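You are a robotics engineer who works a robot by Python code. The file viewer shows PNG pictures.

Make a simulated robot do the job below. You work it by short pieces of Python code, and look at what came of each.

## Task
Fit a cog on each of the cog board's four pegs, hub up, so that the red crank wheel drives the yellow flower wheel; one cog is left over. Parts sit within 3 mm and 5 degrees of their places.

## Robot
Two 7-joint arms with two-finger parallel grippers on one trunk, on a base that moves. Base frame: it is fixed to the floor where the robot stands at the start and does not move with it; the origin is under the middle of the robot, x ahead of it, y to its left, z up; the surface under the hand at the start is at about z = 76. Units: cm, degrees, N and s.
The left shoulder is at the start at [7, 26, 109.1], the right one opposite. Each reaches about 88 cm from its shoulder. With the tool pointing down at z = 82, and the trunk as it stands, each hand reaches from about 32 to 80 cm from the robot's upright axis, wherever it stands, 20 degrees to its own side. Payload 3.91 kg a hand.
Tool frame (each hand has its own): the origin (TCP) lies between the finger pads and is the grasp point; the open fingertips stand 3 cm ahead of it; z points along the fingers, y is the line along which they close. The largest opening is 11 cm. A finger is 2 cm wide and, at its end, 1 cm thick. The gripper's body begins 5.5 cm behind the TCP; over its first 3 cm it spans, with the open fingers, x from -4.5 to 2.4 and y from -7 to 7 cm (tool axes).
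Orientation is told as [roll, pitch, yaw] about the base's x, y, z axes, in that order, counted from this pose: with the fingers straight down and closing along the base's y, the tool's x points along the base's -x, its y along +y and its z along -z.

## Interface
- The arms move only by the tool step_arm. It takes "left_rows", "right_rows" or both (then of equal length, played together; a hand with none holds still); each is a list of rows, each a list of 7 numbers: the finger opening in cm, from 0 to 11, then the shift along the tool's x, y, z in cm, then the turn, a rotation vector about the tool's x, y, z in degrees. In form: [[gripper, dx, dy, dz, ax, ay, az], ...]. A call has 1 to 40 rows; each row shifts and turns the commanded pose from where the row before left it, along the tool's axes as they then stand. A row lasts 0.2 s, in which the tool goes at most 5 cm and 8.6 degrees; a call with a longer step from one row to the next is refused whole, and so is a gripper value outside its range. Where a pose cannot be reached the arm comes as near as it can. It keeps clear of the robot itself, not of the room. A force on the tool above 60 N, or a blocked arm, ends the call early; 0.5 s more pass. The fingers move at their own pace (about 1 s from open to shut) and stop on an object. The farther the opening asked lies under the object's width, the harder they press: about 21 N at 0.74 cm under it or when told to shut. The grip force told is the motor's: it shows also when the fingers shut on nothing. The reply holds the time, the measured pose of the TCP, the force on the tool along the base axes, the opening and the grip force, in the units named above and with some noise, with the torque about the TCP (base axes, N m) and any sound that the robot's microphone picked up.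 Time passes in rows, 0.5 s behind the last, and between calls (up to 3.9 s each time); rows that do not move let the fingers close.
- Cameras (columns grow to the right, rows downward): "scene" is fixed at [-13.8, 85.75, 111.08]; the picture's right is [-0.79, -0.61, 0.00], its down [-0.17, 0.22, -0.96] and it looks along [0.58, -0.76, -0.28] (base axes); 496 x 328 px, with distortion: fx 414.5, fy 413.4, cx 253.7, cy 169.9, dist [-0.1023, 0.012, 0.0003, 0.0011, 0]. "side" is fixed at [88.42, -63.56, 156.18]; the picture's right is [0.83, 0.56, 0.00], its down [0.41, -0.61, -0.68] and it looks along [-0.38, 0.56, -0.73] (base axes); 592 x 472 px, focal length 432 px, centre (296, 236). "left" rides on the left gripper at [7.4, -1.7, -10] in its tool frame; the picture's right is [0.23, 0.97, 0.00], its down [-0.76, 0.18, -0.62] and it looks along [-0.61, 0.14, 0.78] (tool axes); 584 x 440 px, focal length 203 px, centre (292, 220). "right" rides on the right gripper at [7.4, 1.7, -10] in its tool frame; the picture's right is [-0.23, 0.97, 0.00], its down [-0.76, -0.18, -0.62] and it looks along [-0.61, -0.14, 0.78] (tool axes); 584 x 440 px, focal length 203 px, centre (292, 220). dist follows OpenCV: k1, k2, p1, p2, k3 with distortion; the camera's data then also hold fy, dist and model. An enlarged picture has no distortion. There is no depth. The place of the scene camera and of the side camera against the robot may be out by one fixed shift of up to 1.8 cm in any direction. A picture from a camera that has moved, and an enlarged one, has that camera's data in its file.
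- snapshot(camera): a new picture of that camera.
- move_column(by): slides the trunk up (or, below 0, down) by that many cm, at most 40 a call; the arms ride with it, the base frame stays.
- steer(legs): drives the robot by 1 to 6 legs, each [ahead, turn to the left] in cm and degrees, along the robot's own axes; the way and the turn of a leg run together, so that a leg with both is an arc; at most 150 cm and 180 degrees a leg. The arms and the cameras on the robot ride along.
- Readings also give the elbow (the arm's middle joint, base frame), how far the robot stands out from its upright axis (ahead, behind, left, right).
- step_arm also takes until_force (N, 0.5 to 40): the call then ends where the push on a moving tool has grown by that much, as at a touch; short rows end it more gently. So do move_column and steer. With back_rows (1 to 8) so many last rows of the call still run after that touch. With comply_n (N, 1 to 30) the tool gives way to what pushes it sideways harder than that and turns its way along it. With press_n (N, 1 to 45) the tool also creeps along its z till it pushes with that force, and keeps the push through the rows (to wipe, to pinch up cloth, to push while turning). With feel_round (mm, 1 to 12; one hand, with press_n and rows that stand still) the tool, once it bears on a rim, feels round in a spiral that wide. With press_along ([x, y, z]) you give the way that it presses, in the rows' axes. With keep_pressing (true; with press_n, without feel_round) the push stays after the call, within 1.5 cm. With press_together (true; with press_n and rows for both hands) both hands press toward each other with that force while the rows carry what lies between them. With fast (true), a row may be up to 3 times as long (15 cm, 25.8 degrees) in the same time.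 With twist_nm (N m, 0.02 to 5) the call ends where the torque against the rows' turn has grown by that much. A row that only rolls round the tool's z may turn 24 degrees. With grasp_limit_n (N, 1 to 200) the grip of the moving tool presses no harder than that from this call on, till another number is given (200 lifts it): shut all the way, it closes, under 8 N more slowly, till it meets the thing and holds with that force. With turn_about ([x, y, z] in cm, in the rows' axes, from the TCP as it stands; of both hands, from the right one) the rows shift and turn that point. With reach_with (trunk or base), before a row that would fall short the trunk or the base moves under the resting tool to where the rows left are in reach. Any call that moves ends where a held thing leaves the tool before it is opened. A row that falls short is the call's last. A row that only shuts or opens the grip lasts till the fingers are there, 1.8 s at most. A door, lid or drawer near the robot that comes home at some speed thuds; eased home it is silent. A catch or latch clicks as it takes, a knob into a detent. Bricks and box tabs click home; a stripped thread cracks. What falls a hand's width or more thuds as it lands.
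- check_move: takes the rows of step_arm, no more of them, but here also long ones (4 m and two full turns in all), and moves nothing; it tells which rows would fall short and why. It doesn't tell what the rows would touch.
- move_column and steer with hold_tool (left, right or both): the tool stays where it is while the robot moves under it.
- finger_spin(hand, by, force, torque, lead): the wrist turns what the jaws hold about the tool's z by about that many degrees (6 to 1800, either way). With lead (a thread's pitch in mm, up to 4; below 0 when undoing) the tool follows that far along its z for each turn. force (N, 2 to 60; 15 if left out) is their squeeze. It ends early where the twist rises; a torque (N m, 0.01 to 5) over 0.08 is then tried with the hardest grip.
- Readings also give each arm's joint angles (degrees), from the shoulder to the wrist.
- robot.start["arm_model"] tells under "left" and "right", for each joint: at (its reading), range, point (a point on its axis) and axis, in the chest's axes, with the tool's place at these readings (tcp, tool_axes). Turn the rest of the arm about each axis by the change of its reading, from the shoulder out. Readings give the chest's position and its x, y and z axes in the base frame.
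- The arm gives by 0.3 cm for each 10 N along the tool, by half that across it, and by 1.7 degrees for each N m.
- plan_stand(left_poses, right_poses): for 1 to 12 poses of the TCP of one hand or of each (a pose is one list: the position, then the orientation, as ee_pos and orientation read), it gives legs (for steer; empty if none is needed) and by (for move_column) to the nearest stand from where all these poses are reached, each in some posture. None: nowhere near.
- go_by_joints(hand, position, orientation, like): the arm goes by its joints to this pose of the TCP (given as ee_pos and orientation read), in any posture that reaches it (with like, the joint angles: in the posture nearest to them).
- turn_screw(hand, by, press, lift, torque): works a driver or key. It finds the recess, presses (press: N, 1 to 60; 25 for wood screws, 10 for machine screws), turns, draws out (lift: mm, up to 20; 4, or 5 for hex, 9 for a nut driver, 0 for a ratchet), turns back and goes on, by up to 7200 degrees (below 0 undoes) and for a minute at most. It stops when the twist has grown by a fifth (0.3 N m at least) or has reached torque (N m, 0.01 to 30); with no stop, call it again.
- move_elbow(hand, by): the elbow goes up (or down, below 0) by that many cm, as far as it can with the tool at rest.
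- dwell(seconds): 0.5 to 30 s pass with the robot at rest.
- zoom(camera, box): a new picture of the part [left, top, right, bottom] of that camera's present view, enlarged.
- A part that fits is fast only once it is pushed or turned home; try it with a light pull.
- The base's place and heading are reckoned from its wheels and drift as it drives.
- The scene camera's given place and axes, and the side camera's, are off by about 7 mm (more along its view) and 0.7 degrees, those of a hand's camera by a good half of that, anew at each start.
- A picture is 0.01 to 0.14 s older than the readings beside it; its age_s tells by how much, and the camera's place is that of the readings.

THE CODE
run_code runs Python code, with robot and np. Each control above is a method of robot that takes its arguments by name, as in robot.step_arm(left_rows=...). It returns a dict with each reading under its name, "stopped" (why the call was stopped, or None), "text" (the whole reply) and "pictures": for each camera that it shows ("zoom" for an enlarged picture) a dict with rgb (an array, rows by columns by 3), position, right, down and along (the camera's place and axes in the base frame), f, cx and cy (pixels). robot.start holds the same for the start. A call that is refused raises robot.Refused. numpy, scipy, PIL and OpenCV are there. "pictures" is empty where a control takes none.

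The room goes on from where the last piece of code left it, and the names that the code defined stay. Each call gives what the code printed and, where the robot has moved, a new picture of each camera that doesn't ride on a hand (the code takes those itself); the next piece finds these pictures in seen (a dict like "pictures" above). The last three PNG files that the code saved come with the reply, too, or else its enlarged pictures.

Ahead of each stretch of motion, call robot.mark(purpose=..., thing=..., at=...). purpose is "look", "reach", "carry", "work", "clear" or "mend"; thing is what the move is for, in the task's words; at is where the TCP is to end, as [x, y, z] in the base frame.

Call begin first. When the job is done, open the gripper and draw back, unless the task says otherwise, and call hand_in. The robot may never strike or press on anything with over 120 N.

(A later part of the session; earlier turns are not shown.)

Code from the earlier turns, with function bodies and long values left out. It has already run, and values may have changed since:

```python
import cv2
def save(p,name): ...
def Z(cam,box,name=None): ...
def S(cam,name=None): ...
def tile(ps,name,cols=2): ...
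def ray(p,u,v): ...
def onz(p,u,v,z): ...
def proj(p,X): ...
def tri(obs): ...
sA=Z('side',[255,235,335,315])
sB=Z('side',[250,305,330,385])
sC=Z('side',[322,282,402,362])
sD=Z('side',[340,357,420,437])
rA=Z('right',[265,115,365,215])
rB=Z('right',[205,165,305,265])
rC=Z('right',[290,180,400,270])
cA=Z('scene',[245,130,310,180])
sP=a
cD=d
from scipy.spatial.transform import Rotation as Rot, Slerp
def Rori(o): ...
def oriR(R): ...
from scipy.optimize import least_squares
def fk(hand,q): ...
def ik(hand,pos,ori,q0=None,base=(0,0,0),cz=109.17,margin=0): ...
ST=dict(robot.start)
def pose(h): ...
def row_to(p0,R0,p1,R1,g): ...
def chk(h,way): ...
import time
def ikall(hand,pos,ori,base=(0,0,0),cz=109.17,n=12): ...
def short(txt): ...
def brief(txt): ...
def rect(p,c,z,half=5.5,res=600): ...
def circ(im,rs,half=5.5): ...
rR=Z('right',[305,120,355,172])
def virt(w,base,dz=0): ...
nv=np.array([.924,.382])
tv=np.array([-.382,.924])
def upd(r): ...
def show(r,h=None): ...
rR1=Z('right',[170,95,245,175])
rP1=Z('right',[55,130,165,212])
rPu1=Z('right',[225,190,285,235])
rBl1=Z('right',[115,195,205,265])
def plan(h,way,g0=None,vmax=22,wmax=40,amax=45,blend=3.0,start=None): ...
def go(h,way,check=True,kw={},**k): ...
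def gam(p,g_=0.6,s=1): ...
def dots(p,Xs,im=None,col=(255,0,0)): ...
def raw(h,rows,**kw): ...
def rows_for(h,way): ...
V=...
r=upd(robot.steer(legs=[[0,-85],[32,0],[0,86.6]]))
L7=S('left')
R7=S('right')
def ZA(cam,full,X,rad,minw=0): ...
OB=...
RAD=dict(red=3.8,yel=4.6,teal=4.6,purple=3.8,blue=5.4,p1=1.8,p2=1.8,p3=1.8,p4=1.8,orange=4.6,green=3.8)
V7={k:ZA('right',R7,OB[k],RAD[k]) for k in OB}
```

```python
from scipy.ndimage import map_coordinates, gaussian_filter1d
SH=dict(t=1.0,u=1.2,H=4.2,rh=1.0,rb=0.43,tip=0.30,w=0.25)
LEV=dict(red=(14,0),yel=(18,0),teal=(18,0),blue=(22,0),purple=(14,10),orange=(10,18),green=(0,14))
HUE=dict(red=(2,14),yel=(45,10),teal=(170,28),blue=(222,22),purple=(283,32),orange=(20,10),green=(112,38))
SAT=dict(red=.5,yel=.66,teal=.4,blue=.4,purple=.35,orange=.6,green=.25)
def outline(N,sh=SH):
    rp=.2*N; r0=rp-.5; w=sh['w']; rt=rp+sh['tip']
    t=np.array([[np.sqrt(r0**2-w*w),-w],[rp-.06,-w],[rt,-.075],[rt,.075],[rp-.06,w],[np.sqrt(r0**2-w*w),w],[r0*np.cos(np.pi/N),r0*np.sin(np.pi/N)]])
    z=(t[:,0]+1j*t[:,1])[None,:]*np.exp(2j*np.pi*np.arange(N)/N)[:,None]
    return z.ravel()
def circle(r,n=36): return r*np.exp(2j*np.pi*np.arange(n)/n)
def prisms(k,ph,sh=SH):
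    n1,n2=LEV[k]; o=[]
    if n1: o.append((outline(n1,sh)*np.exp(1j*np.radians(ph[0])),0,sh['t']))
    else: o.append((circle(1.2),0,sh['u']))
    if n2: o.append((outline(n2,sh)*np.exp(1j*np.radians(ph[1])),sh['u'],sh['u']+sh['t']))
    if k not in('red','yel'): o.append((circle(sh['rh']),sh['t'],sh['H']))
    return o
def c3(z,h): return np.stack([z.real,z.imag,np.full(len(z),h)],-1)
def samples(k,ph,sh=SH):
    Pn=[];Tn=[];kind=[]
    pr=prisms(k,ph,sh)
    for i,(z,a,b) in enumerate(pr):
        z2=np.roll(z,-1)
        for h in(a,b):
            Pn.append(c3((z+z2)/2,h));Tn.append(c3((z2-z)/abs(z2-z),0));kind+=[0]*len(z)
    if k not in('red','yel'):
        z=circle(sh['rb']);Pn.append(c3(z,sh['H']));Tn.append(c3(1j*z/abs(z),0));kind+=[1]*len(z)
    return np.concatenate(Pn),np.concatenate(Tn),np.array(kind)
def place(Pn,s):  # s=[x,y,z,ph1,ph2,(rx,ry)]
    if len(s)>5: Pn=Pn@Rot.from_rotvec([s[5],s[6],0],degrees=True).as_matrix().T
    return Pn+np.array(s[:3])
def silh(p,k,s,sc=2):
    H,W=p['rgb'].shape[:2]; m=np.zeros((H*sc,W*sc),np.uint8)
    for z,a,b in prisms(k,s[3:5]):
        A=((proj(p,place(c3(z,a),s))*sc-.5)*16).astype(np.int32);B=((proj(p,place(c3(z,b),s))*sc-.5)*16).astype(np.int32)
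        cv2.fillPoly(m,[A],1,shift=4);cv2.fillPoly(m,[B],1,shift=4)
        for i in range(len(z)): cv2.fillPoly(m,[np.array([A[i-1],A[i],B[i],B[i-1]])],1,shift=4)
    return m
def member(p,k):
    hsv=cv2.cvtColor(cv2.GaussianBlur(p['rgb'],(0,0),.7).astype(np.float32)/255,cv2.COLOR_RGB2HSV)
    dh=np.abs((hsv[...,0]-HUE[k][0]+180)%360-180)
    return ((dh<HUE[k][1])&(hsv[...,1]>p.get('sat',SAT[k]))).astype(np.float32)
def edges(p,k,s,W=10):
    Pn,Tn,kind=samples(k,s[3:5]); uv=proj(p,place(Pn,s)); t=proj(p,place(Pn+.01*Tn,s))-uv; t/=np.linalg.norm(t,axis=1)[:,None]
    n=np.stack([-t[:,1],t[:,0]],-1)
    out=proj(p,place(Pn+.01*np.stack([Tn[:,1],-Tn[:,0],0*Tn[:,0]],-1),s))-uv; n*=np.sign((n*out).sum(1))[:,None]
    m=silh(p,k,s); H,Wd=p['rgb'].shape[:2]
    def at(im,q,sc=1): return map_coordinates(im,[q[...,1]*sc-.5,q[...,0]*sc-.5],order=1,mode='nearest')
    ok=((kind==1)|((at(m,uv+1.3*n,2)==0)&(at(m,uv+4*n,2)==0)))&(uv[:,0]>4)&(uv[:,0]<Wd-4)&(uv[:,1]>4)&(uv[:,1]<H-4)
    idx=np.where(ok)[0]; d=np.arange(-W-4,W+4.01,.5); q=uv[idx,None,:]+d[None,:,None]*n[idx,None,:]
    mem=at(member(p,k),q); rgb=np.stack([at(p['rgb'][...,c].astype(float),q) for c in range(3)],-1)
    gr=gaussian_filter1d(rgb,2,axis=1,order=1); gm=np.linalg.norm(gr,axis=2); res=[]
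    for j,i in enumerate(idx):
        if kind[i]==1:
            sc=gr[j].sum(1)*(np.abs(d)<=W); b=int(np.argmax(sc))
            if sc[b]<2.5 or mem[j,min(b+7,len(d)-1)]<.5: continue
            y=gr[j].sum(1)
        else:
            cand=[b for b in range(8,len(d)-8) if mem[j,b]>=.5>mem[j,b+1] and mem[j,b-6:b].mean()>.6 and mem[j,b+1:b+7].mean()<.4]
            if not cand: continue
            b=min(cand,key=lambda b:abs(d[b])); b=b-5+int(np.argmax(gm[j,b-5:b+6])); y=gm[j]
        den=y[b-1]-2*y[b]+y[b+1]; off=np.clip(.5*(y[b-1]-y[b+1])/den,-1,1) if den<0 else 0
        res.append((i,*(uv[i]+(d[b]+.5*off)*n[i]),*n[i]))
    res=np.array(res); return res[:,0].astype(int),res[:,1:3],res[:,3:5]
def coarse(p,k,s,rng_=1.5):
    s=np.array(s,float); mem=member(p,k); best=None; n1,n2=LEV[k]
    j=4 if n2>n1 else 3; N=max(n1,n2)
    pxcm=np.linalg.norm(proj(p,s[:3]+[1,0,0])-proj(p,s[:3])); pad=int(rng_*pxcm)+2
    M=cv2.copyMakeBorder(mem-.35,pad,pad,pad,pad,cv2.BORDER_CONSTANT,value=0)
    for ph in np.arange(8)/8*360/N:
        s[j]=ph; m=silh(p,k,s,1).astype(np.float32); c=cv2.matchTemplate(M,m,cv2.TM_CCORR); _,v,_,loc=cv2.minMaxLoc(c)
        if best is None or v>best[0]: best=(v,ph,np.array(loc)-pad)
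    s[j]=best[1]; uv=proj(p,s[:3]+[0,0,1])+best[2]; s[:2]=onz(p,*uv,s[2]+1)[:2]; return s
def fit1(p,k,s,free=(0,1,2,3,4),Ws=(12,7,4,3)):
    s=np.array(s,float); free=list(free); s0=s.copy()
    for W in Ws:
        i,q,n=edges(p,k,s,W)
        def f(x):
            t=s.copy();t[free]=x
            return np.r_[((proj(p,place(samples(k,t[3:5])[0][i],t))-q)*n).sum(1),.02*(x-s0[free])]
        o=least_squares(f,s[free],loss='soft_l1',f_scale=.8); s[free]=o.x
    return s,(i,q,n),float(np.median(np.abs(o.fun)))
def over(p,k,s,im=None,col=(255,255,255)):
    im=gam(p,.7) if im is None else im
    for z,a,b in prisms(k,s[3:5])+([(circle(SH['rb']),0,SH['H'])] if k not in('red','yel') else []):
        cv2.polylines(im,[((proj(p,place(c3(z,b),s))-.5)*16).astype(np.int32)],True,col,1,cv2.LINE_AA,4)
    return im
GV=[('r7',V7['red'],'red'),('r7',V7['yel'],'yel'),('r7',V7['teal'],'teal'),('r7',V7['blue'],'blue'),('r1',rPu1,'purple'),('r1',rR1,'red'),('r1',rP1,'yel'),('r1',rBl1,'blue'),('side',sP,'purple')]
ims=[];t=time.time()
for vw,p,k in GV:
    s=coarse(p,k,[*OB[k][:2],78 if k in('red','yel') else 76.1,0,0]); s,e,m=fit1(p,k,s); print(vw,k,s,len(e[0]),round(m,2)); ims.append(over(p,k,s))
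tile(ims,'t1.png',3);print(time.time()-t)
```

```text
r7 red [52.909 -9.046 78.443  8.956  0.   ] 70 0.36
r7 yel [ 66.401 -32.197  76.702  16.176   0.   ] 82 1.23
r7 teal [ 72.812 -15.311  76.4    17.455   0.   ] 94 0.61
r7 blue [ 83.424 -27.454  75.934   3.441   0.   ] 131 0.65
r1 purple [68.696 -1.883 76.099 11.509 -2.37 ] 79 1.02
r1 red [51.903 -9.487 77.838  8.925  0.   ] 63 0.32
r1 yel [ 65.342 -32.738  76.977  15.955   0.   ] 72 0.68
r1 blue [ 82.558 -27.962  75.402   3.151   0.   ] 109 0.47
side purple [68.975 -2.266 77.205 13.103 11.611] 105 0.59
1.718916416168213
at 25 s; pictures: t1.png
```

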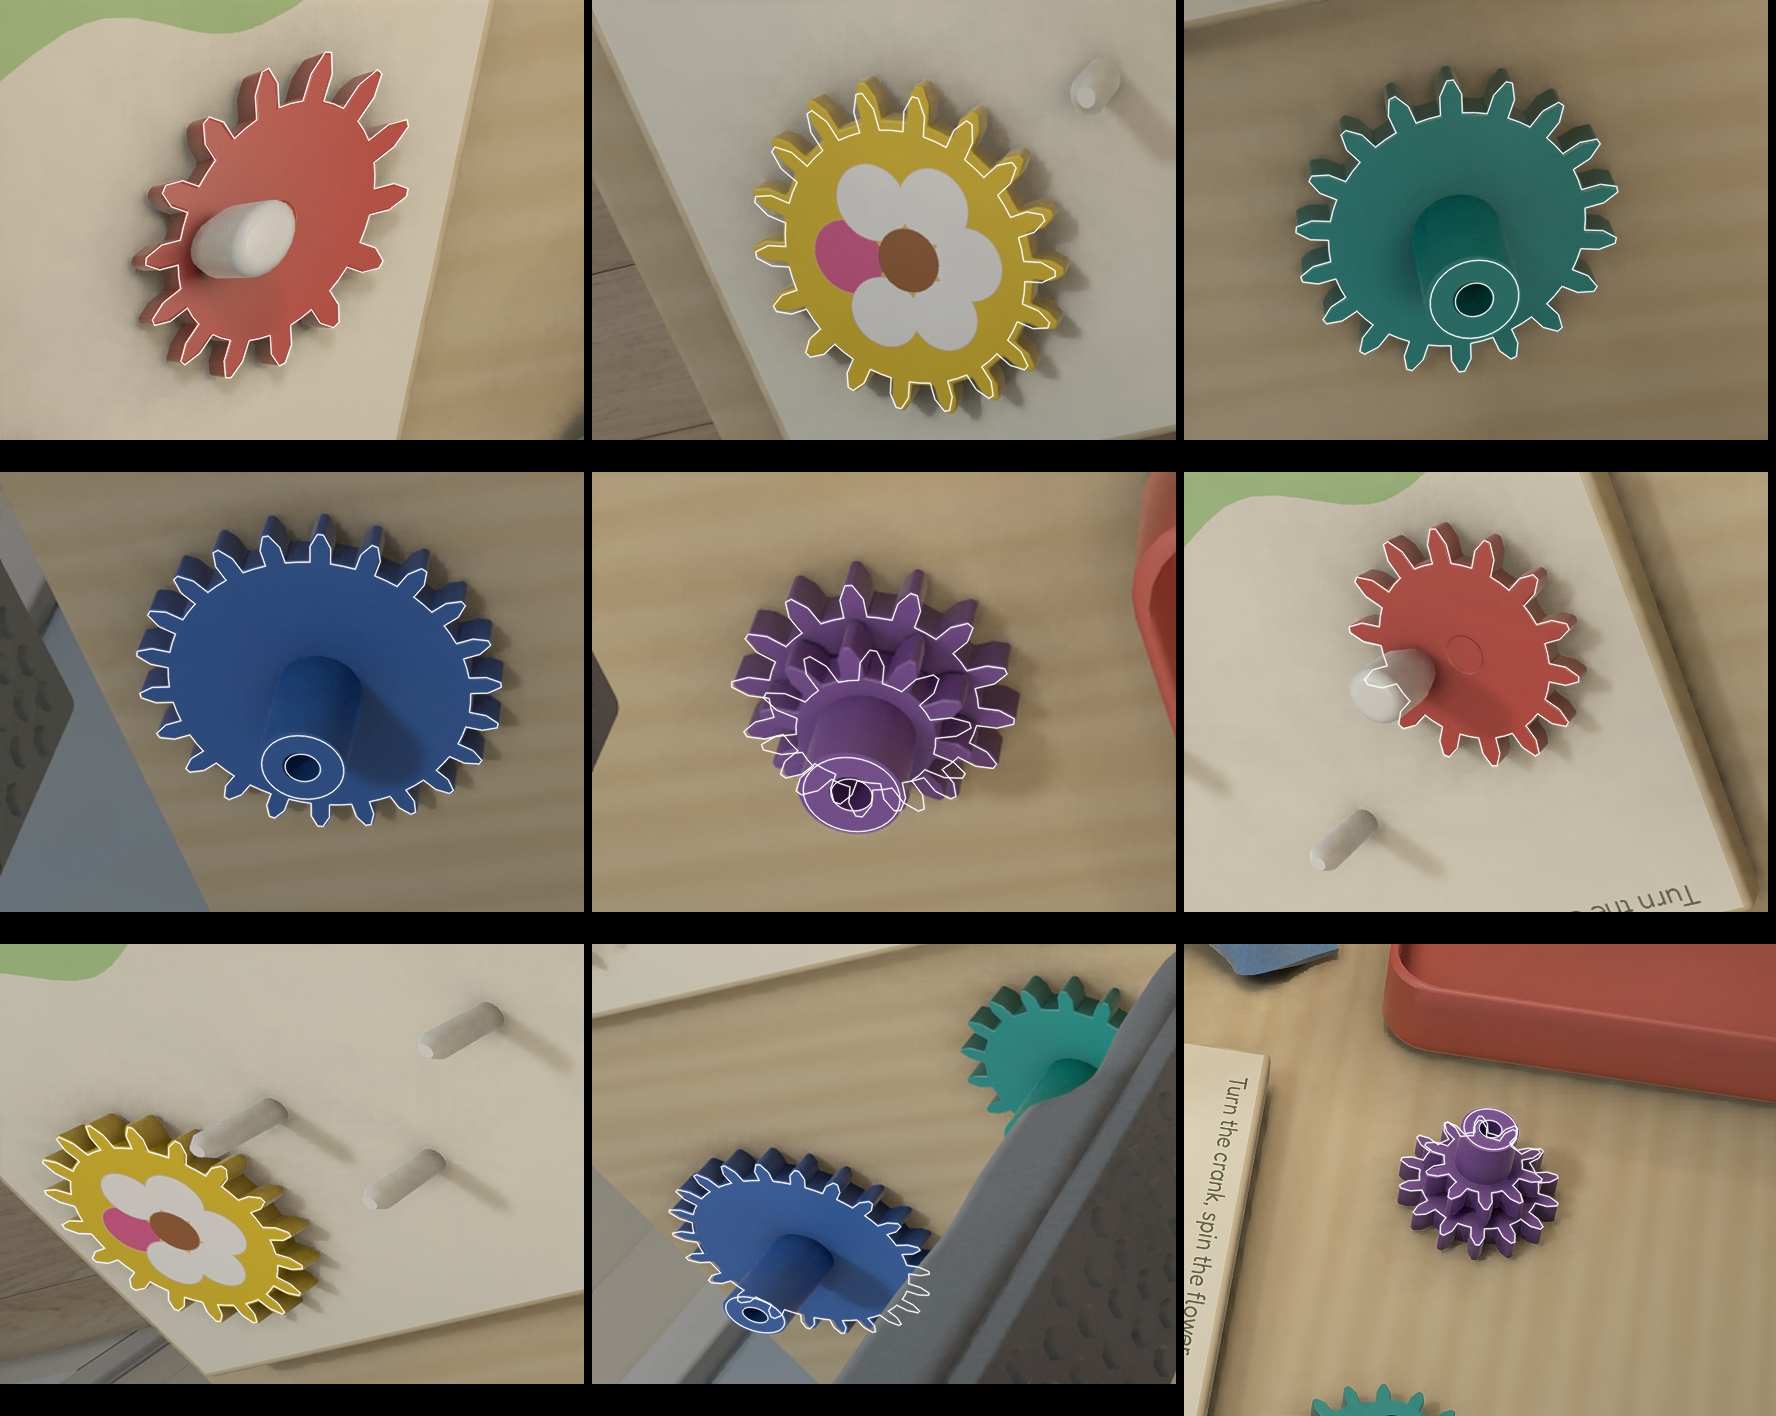

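```python
from scipy.sparse import lil_matrix
PAR={};PRI={}
def addp(n,v,sig=None,mean=None):
    if n not in PAR:
        PAR[n]=np.array(v,float).ravel(); PRI[n]=(np.array(v if mean is None else mean,float).ravel(),np.broadcast_to(np.array(50. if sig is None else sig,float),PAR[n].shape).copy())
for c in('scene','side'): addp('cam_'+c,np.zeros(6),[1,1,1.3,.6,.6,.6])
for c in('left','right'): addp('cam_'+c,np.zeros(6),[.25,.25,.35,.3,.3,.3])
addp('st0',[0.8,0.3,0],[1.5,1.5,1.5]);addp('st1',[0.8,0.3,0],[1.5,1.5,1.5])
addp('zt',76.0,1);addp('zb',77.9,2);addp('zp',81.2,2)
SK=list(SH); addp('sh',[SH[k] for k in SK],.2)
VIEW={'side':('side',0),'scene':('scene',0),'r0':('right',0),'l0':('left',0),'r1':('right',1),'l1':('left',1),'l2':('left',1),'l6':('left',1),'r7':('right',2),'l7':('left',2)}
def addview(v,cam=None):
    if cam: VIEW[v]=(cam,2)
    if VIEW[v][0] in('left','right'): addp('v_'+v,np.zeros(6),[.04,.04,.04,.07,.07,.07])
for v in list(VIEW): addview(v)
def stT(st,PAR):
    if st==2: return np.eye(3),np.zeros(3)
    s=PAR['st%d'%st]; R=Rot.from_euler('z',s[2],degrees=True).as_matrix(); c=np.array([60,-15,0.]); return R,c-R@c+[s[0],s[1],0]
def cor(p,v,PAR_=None,noise=True):
    Q=PAR if PAR_ is None else PAR_
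    cam,st=VIEW[v]; A=np.array([p['right'],p['down'],p['along']]).T; o=np.array(p['position'],float); c=Q['cam_'+cam]
    if noise and 'v_'+v in Q: c=c+Q['v_'+v]
    o=o+A@c[:3]; A=A@Rot.from_rotvec(c[3:],degrees=True).as_matrix()
    R,t=stT(st,Q); A=R@A;o=R@o+t
    q=dict(p);q.update(position=o,right=A[:,0],down=A[:,1],along=A[:,2]);return q
def vdeps(v):
    cam,st=VIEW[v]; return ['cam_'+cam]+(['st%d'%st] if st<2 else [])+(['v_'+v] if 'v_'+v in PAR else [])
GO={}  # name -> (kind, zname)
def addg(n,k,zn,xyph): GO[n]=(k,zn); addp('g_'+n,xyph)
def gs(n,Q=None):
    Q=PAR if Q is None else Q; a=Q['g_'+n]; return np.array([a[0],a[1],Q[GO[n][1]][0],a[2],a[2]])
addg('red','red','zb',[52.9,-9.05,9]);addg('teal','teal','zt',[72.9,-15.3,17.4]);addg('blue','blue','zt',[83.4,-27.45,3.4]);addg('purple','purple','zt',[69.6,-1.5,12])
for k in('p1','p2','p3','p4'): addp('pt_'+k,np.array(OB[k][:2])+[.8,.3])
addp('pt_yel',[66.1,-31.9,79])
def pt(k,Q=None):
    Q=PAR if Q is None else Q; a=Q['pt_'+k]; return a if len(a)==3 else np.r_[a,Q['zp']]
PO=[('side',sA,'p1',380,215),('side',sA,'p2',246,307),('side',sB,'p3',349,33),('side',sB,'p4',244,117),('side',sB,'yel',285,323),
('r0',rA,'p1',284,335),('r0',rA,'p2',124,327),('r0',rB,'p3',348,228),('r0',rB,'p4',238,229),('r0',rB,'yel',199,291),
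('scene',cA,'p1',177,133),('scene',cA,'p2',279,114),('scene',cA,'p3',225,87),('scene',cA,'p4',293,74),('scene',cA,'yel',263,88),
('r1',rR1,'p1',134,391),('r1',rP1,'p2',426,107),('r1',rP1,'p3',370,258),('r1',rP1,'p4',197,206),('r1',rP1,'yel',175,287),
('r7',V7['p1'],'p1',321,335),('r7',V7['p2'],'p2',305.5,324.5),('r7',V7['p3'],'p3',287,327),('r7',V7['p4'],'p4',299,307),('r7',V7['yel'],'yel',317,260)]
EO=[[v,p,k,None] for v,p,k in [('r7',V7['red'],'red'),('r7',V7['teal'],'teal'),('r7',V7['blue'],'blue'),('r7',V7['purple'],'purple'),('r1',rPu1,'purple'),('r1',rR1,'red'),('r1',rBl1,'blue'),
 ('side',sP,'purple'),('side',sA,'red'),('side',sC,'teal'),('side',sD,'blue'),('r0',rR,'red'),('r0',rC,'teal'),('r0',rC,'purple'),('scene',cD,'teal'),('scene',cD,'blue'),('scene',cA,'red')]]
EXTRA=[]
def blocks():
    B=[]
    for v,p,k,u,w in PO:
        B.append((v+':'+k,vdeps(v)+['pt_'+k,'zp'],lambda Q,v=v,p=p,k=k,u=u,w=w:(proj(cor(p,v,Q),pt(k,Q))-[u,w])/1.0))
    for v,p,n,e in EO:
        if e is None: continue
        def f(Q,v=v,p=p,n=n,e=e):
            s=gs(n,Q); i,q,nn=e
            return ((proj(cor(p,v,Q),place(samples(GO[n][0],s[3:5],dict(zip(SK,Q['sh'])))[0][i],s))-q)*nn).sum(1)
        B.append((v+':'+n,vdeps(v)+['g_'+n,GO[n][1],'sh'],f))
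    return B+EXTRA
def solve(it=5):
    global COV,IDX
    B=blocks(); IDX={};n=0
    for k in PAR: IDX[k]=np.arange(n,n+len(PAR[k]));n+=len(PAR[k])
    for _ in range(it):
        Hh=np.zeros((n,n));gg=np.zeros(n)
        for k in PAR: i=IDX[k];Hh[i,i]+=1/PRI[k][1]**2;gg[i]+=(PAR[k]-PRI[k][0])/PRI[k][1]**2
        for nm,deps,f in B:
            deps=list(dict.fromkeys(deps)); r0=f(PAR);J=[];ii=[]
            for k in deps:
                for j in range(len(PAR[k])):
                    Q=dict(PAR);Q[k]=PAR[k].copy();Q[k][j]+=1e-4;J.append((f(Q)-r0)/1e-4);ii.append(IDX[k][j])
            J=np.array(J).T
            w=(0.25/(1+(r0/1.2)**2)) if len(r0)>8 else 1/np.sqrt(1+(r0/2)**2)
            Hh[np.ix_(ii,ii)]+=J.T@(J*w[:,None]);gg[ii]+=J.T@(w*r0)
        d=-np.linalg.solve(Hh,gg)
        for k in PAR: PAR[k]=PAR[k]+d[IDX[k]]
    COV=np.linalg.inv(Hh); SH.update(zip(SK,PAR['sh']))
def refresh(W,own=False,only_new=False):
    for o in EO:
        v,p,n,e=o
        if only_new and e is not None: continue
        s=gs(n);pc=cor(p,v)
        try:
            if own: s,e,m=fit1(pc,GO[n][0],s,free=(0,1),Ws=(20,12,6,4)); o[3]=e
            else: o[3]=edges(pc,GO[n][0],s,W)
        except Exception as ex: print('fail',v,n,ex)
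def report(res=True):
    for k in PAR:
        if not k.startswith('v_'): print(k,PAR[k],'+-',np.sqrt(np.diag(COV)[IDX[k]]).round(2))
    if res: print(' '.join('%s=%.1f'%(nm,np.median(np.abs(f(PAR)))) for nm,d,f in blocks()))
solve(6); refresh(0,own=True); solve(8); refresh(4); solve(4); refresh(3); solve(3); report()
```

```text
cam_scene [-0.876 -0.243  1.13  -0.212  0.286  0.099] +- [0.5  0.3  0.46 0.07 0.22 0.14]
cam_side [ 0.549  0.244  1.193  0.047 -0.404  0.205] +- [0.39 0.33 0.29 0.08 0.17 0.17]
cam_left [0. 0. 0. 0. 0. 0.] +- [0.25 0.25 0.35 0.3  0.3  0.3 ]
cam_right [-0.048 -0.057 -0.097  0.175 -0.653 -0.714] +- [0.24 0.23 0.3  0.08 0.14 0.17]
st0 [ 0.944 -0.119 -0.681] +- [0.13 0.15 0.11]
st1 [ 1.018  0.298 -0.182] +- [0.13 0.11 0.1 ]
zt [76.375] +- [0.28]
zb [78.391] +- [0.28]
zp [81.567] +- [0.28]
sh [0.92  1.204 4.12  1.09  0.445 0.29  0.251] +- [0.02 0.03 0.02 0.01 0.   0.01 0.  ]
g_red [52.793 -9.728  9.009] +- [0.28 0.25 0.25]
g_teal [ 72.709 -15.902  17.838] +- [0.28 0.25 0.26]
g_blue [ 83.129 -28.      3.964] +- [0.28 0.27 0.24]
g_purple [69.584 -2.188 12.251] +- [0.29 0.25 0.29]
pt_p1 [ 58.634 -13.853] +- [0.28 0.24]
pt_p2 [ 56.864 -19.953] +- [0.28 0.24]
pt_p3 [ 62.253 -23.35 ] +- [0.28 0.24]
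pt_p4 [ 61.162 -28.01 ] +- [0.28 0.24]
pt_yel [ 65.802 -32.393  79.388] +- [0.28 0.25 0.28]
side:p1=0.4 side:p2=0.2 side:p3=0.2 side:p4=0.5 side:yel=0.4 r0:p1=0.7 r0:p2=0.7 r0:p3=1.0 r0:p4=0.2 r0:yel=0.9 scene:p1=0.3 scene:p2=0.3 scene:p3=0.1 scene:p4=0.2 scene:yel=0.3 r1:p1=0.3 r1:p2=0.1 r1:p3=0.7 r1:p4=0.4 r1:yel=0.4 r7:p1=0.3 r7:p2=0.2 r7:p3=0.3 r7:p4=0.1 r7:yel=0.5 r7:red=0.3 r7:teal=0.2 r7:blue=0.2 r7:purple=0.2 r1:purple=0.1 r1:red=0.2 r1:blue=0.1 side:purple=0.2 side:red=0.2 side:teal=0.1 side:blue=0.2 r0:red=0.4 r0:teal=0.2 r0:purple=0.1 scene:teal=0.2 scene:blue=0.2 scene:red=0.2
at 25 s; pictures: none, as the robot has not moved
```

```python
def cen(k,Q): return Q['g_red'][:2] if k=='red' else Q['pt_'+k][:2]
EXTRA.append(('dist',['g_red','pt_p1','pt_p2','pt_p3','pt_p4','pt_yel'],lambda Q:np.array([(np.linalg.norm(cen(a,Q)-cen(b,Q))-d)/.015 for a,b,d in(('red','p1',7.2),('p1','p2',6.4),('p2','p3',6.4),('p3','p4',4.8),('p4','yel',6.4))])))
solve(4);report(False)
b=gs('blue')
robot.mark(purpose='reach',thing='blue cog',at=[b[0],b[1],81.0])
r=go('right',[[b[0]-1,b[1]+.3,89,0,0,-30,5],[b[0],b[1],85.5,0,0,-35,4.5]])
R8=S('right'); addview('r8','right'); ST8=dict(ST)
V8={k:ZA('right',R8,gs(k)[:3]+[0,0,2],RAD[k]) for k in('blue','teal')}
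tile([R8,V8['blue'],V8['teal']],'t1.png')
```

```text
cam_scene [-0.93  -0.116  0.76  -0.201  0.28   0.107] +- [0.5  0.3  0.44 0.07 0.22 0.14]
cam_side [ 0.58   0.385  0.913  0.087 -0.397  0.19 ] +- [0.39 0.32 0.26 0.08 0.17 0.17]
cam_left [0. 0. 0. 0. 0. 0.] +- [0.25 0.25 0.35 0.3  0.3  0.3 ]
cam_right [-0.054 -0.05  -0.119  0.182 -0.645 -0.709] +- [0.24 0.23 0.3  0.08 0.14 0.17]
st0 [ 0.862 -0.064 -0.693] +- [0.13 0.14 0.11]
st1 [ 0.947  0.418 -0.198] +- [0.13 0.09 0.1 ]
zt [76.253] +- [0.28]
zb [78.272] +- [0.28]
zp [81.463] +- [0.28]
sh [0.937 1.201 4.142 1.094 0.446 0.301 0.251] +- [0.01 0.03 0.01 0.01 0.   0.01 0.01]
g_red [52.753 -9.66   9.002] +- [0.28 0.24 0.25]
g_teal [ 72.745 -15.865  17.831] +- [0.28 0.25 0.26]
g_blue [ 83.198 -28.007   3.955] +- [0.28 0.27 0.24]
g_purple [69.61  -2.095 12.232] +- [0.29 0.25 0.29]
pt_p1 [ 58.625 -13.802] +- [0.28 0.24]
pt_p2 [ 56.842 -19.934] +- [0.28 0.24]
pt_p3 [ 62.255 -23.343] +- [0.28 0.24]
pt_p4 [ 61.159 -28.02 ] +- [0.28 0.24]
pt_yel [ 65.812 -32.415  79.281] +- [0.28 0.25 0.28]
stopped: None t 28.2
right [83.3, -28.19, 85.78] [0.1, 0.1, -35.0] F [-0.4, 0.2, 0.6] T [0.01, -0.04, 0.01] open 4.58 0.0 q [113.1, 18.2, -137.9, 76.4, -54.8, 30.4, -154.0]
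base [15.09, -27.61, 22.6] chest [15.07, -27.99, 109.07] {"right joints allow a turn about the tool's z of": [340.0, -20.0]}
at 28 s; pictures: scene, side, t1.png
```

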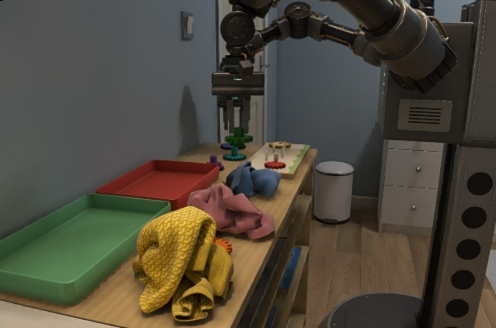

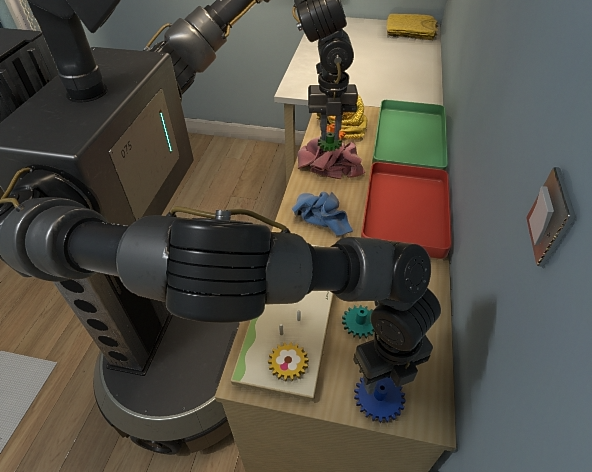

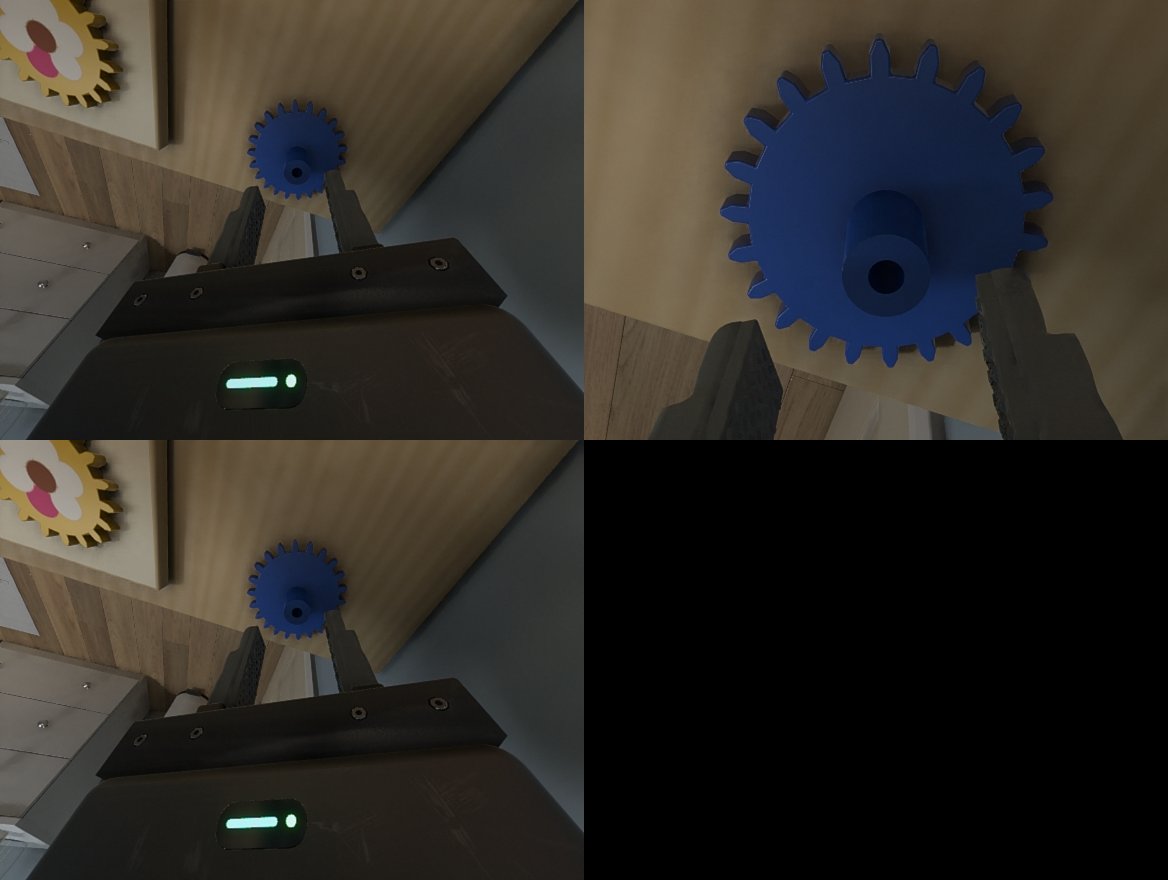

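```python
rF8a=Z('right',[235,178,285,216]); rF8b=Z('right',[305,162,355,200]); rY8=Z('right',[0,0,140,110])
sF8=Z('side',[345,350,425,430])
EO.append(['r8',V8['blue'],'blue',None]); refresh(0,own=True,only_new=True); solve(5); report(False); print(PAR['v_r8'],PAR['v_r7'])
p,R=pose('right'); o=ST['right_opening']/2
tips=[p+R@np.array([x,s*(o+y),3]) for x in(-1,1) for y in(0,1) for s in(-1,1)]
tile([dots(cor(q,'r8',noise=False),tips,gam(q,.5)) for q in(rF8a,rF8b)]+[dots(cor(rY8,'r8'),[pt('yel')]),dots(cor(sF8,'side'),tips,gam(sF8,.5))],'t1.png')
```

```text
cam_scene [-1.037 -0.054  0.605 -0.209  0.256  0.059] +- [0.49 0.3  0.38 0.07 0.21 0.14]
cam_side [ 0.798  0.356  0.94   0.085 -0.435  0.182] +- [0.25 0.25 0.22 0.08 0.16 0.16]
cam_left [0. 0. 0. 0. 0. 0.] +- [0.25 0.25 0.35 0.3  0.3  0.3 ]
cam_right [ 0.105 -0.01  -0.078  0.208 -0.621 -0.748] +- [0.08 0.18 0.22 0.08 0.14 0.16]
st0 [ 0.778 -0.045 -0.693] +- [0.07 0.11 0.1 ]
st1 [ 0.908  0.431 -0.205] +- [0.12 0.09 0.1 ]
zt [76.183] +- [0.27]
zb [78.217] +- [0.27]
zp [81.412] +- [0.27]
sh [0.939 1.203 4.149 1.094 0.447 0.302 0.251] +- [0.01 0.03 0.01 0.01 0.   0.01 0.  ]
g_red [52.747 -9.489  9.04 ] +- [0.14 0.1  0.24]
g_teal [ 72.758 -15.684  17.865] +- [0.12 0.08 0.24]
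g_blue [ 83.224 -27.829   3.976] +- [0.09 0.09 0.22]
g_purple [69.612 -1.905 12.264] +- [0.16 0.09 0.28]
pt_p1 [ 58.626 -13.63 ] +- [0.13 0.09]
pt_p2 [ 56.848 -19.767] +- [0.11 0.09]
pt_p3 [ 62.265 -23.175] +- [0.1  0.08]
pt_p4 [ 61.173 -27.855] +- [0.09 0.08]
pt_yel [ 65.828 -32.25   79.228] +- [0.08 0.08 0.27]
[ 0.001  0.029 -0.029 -0.032  0.005 -0.009] [ 0.004 -0.015  0.013 -0.009  0.016  0.019]
at 28 s; pictures: t1.png
```

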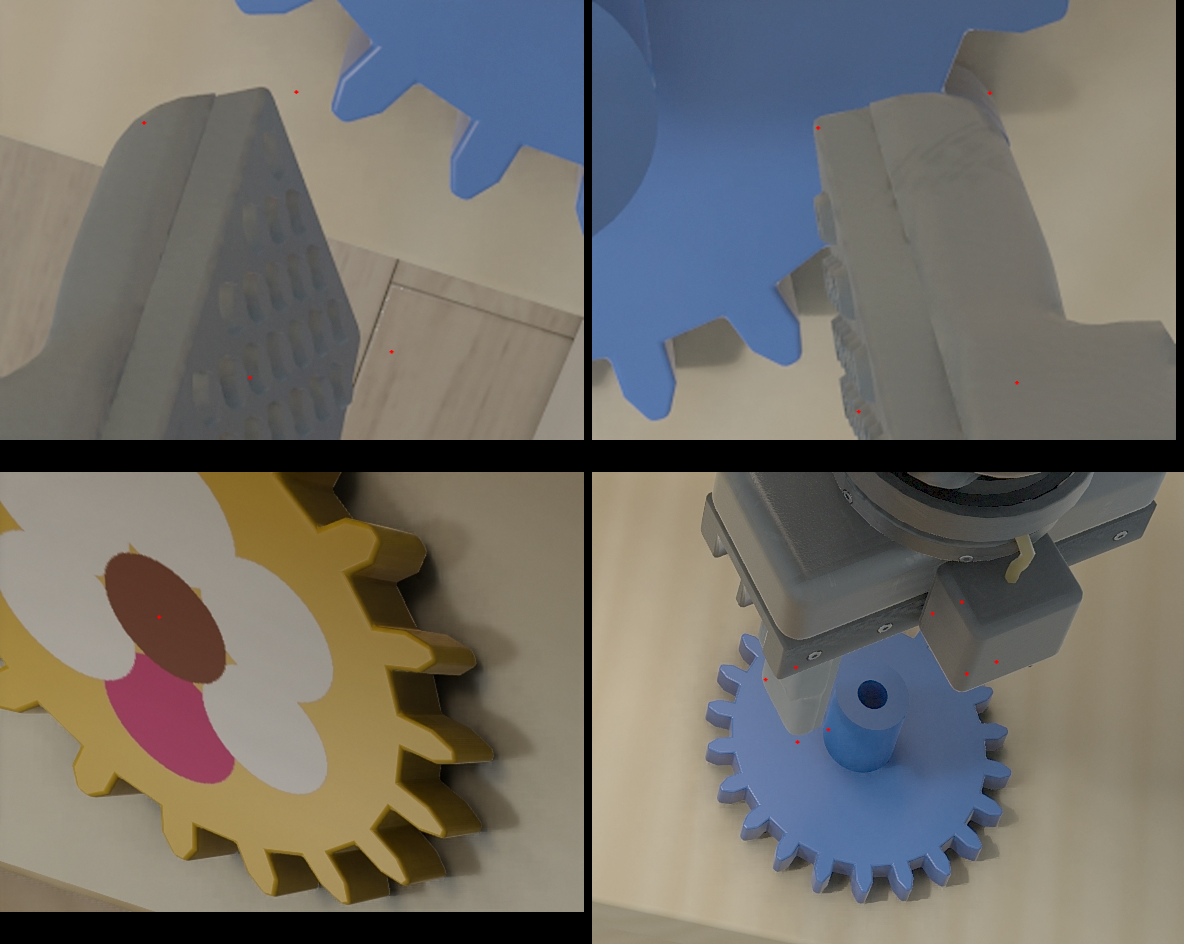

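```python
PO.append(('r8',rY8,'yel',165,145))
addp('fing',[0.9,0.1,3.0],[.1,.1,.03])
def addfing(v,p,st,h,sx,sy,u,w):
    P0=np.array(st[h+'_ee_pos']);o=st[h+'_opening']/2
    A=np.array([p['right'],p['down'],p['along']]).T
    R=Rori(st[h+'_orientation'])
    EXTRA.append((v+':fing',vdeps(v)+['fing'],lambda Q:(proj(cor(p,v,Q,noise=False),stT(VIEW[v][1],Q)[0]@(P0+R@np.array([sx*Q['fing'][0],sy*(o+Q['fing'][1]),Q['fing'][2]]))+stT(VIEW[v][1],Q)[1])-[u,w])/(p['f']*0.03/15)))
addfing('r8',rF8a,ST8,'right',1,-1,264,88);addfing('r8',rF8a,ST8,'right',-1,-1,359,335);addfing('r8',rF8b,ST8,'right',1,1,222,122)
solve(4); b=gs('blue'); print(b,PAR['cam_right'],PAR['fing'])
r=go('right',[[b[0],b[1],83.8,0,0,-35,4.2],[b[0],b[1],81.0,0,0,-35,3.6]],vmax=8,amax=20,blend=1)
R9=S('right'); addview('r9','right'); ST9=dict(ST); V9=ZA('right',R9,b[:3]+[0,0,2],5.4)
EO.append(['r9',V9,'blue',None]); refresh(0,own=True,only_new=True); solve(4); b=gs('blue'); print(b,PAR['v_r9'],PAR['v_r8'])
p,R=pose('right'); print('hub top in tool',R.T@(b[:3]+[0,0,4.15]-p))
tile([gam(V9),over(cor(V9,'r9'),'blue',b)],'t1.png')
```

```text
[ 83.286 -27.758  76.272   3.936   3.936] [ 0.23   0.079 -0.152  0.211 -0.649 -0.735] [0.948 0.104 3.002]
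stopped: None t 29.6
right [83.39, -27.87, 80.94] [-0.2, 0.3, -35.1] F [-1.4, 0.9, 0.6] T [-0.02, 0.0, 0.02] open 3.6 0.1 q [107.8, 17.4, -138.3, 74.1, -52.1, 27.5, -153.7]
base [15.09, -27.61, 22.6] chest [15.07, -27.99, 109.07] {"right joints allow a turn about the tool's z of": [340.0, -20.0]}
[ 83.345 -27.756  76.178   3.945   3.945] [-0.041  0.022 -0.037 -0.024 -0.024 -0.004] [ 0.023  0.005 -0.053  0.02   0.008 -0.033]
hub top in tool [0.099 0.07  0.612]
at 30 s; pictures: scene, side, t1.png
```

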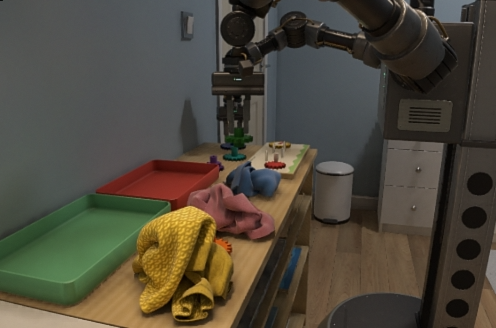

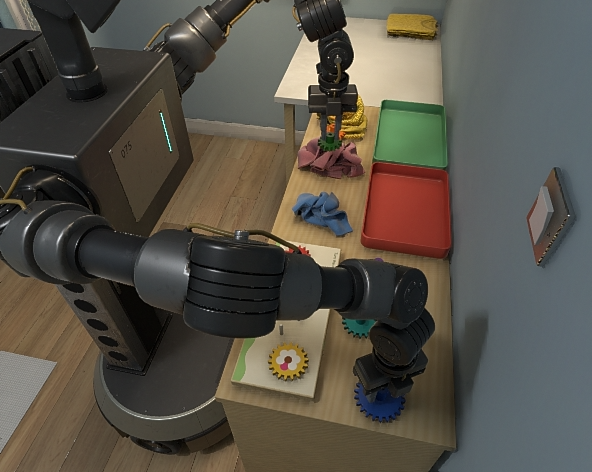

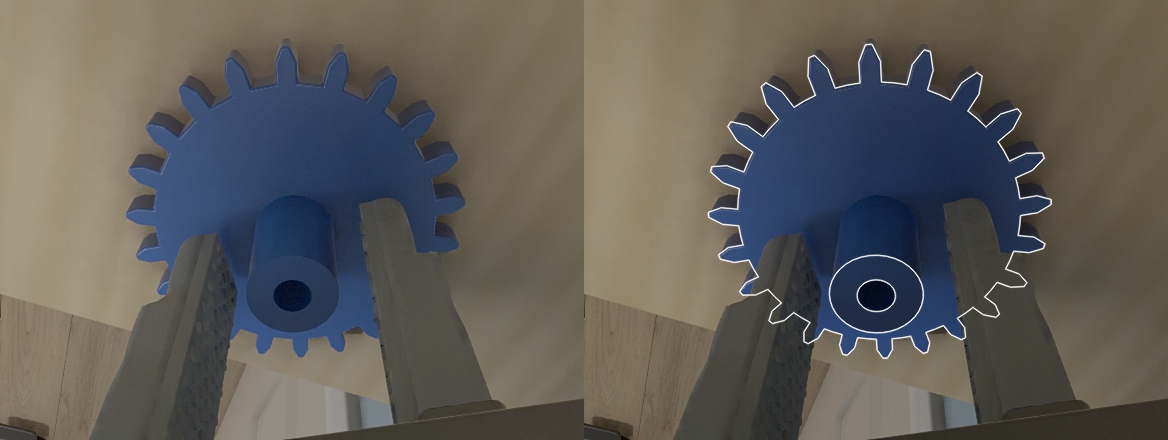

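```python
r=raw('right',[[1.2,0,0,0,0,0,0],[1.2,0,0,0,0,0,0]])
def mesh_phase(c1,ph1,N1,c2,N2):
    a=np.degrees(np.arctan2(c2[1]-c1[1],c2[0]-c1[0]))
    return (a+180+(180-N1*(ph1-a))/N2)%(360/N2)
def wrap(x,per): return (x+per/2)%per-per/2
ph=mesh_phase(gs('red'),gs('red')[3],14,pt('p1'),22); yawB=-35+wrap(ph-b[3],360/22); print(ph,yawB)
if 1.8<r['right_opening']<2.35:
    p1=pt('p1')
    robot.mark(purpose='carry',thing='blue cog',at=[p1[0],p1[1],83.0])
    r=go('right',[[b[0],b[1],86.5,0,0,-35,1.2],[b[0]-4,b[1]+2.3,88.8,0,0,-35,1.2],[p1[0]+4.6,p1[1]-3.1,88.5,0,0,yawB,1.2]],vmax=18,amax=30,blend=2.5)
    R10=S('right'); addview('r10','right'); ST10=dict(ST); p,R=pose('right')
    V10={'held':ZA('right',R10,p-[0,0,3],5.4),'red':ZA('right',R10,gs('red')[:3]+[0,0,1],3.6),'p1':ZA('right',R10,pt('p1')-[0,0,1],1.6),'p2':ZA('right',R10,pt('p2')-[0,0,1],1.6),'p3':ZA('right',R10,pt('p3')-[0,0,1],1.6),'p4':ZA('right',R10,pt('p4')-[0,0,1],1.6),'purple':ZA('right',R10,gs('purple')[:3]+[0,0,2],3.8)}
    c10=Z('scene',[225,110,310,175]); s10=Z('side',[270,230,380,330])
    tile([R10]+list(V10.values())+[c10],'t1.png',3)
```

```text
stopped: None t 30.6
right [83.4, -27.84, 81.08] [-0.2, 0.3, -35.1] F [0.6, -0.8, -0.2] T [-0.01, 0.01, 0.01] open 2.08 18.0 q [107.8, 17.4, -138.3, 74.0, -52.1, 27.6, -153.7]
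base [15.09, -27.61, 22.6] chest [15.07, -27.98, 109.07] {'left_mean force': [0.22, 0.13, -0.2], 'right_mean force': [-0.09, -0.04, 0.32], "right joints allow a turn about the tool's z of": [340.0, -20.0]}
10.283095935945514 -28.662184428170008
stopped: None t 33.4
right [63.28, -16.71, 88.7] [0.0, -0.2, -29.0] F [0.0, 0.0, 0.0] T [0.02, -0.01, 0.01] open 2.08 18.7 q [117.6, 8.4, -119.7, 105.6, -58.7, 19.7, -123.0]
base [15.09, -27.61, 22.6] chest [15.07, -28.0, 109.07] {"right joints allow a turn about the tool's z of": [300.0, -50.0]}
at 33 s; pictures: scene, side, t1.png
```

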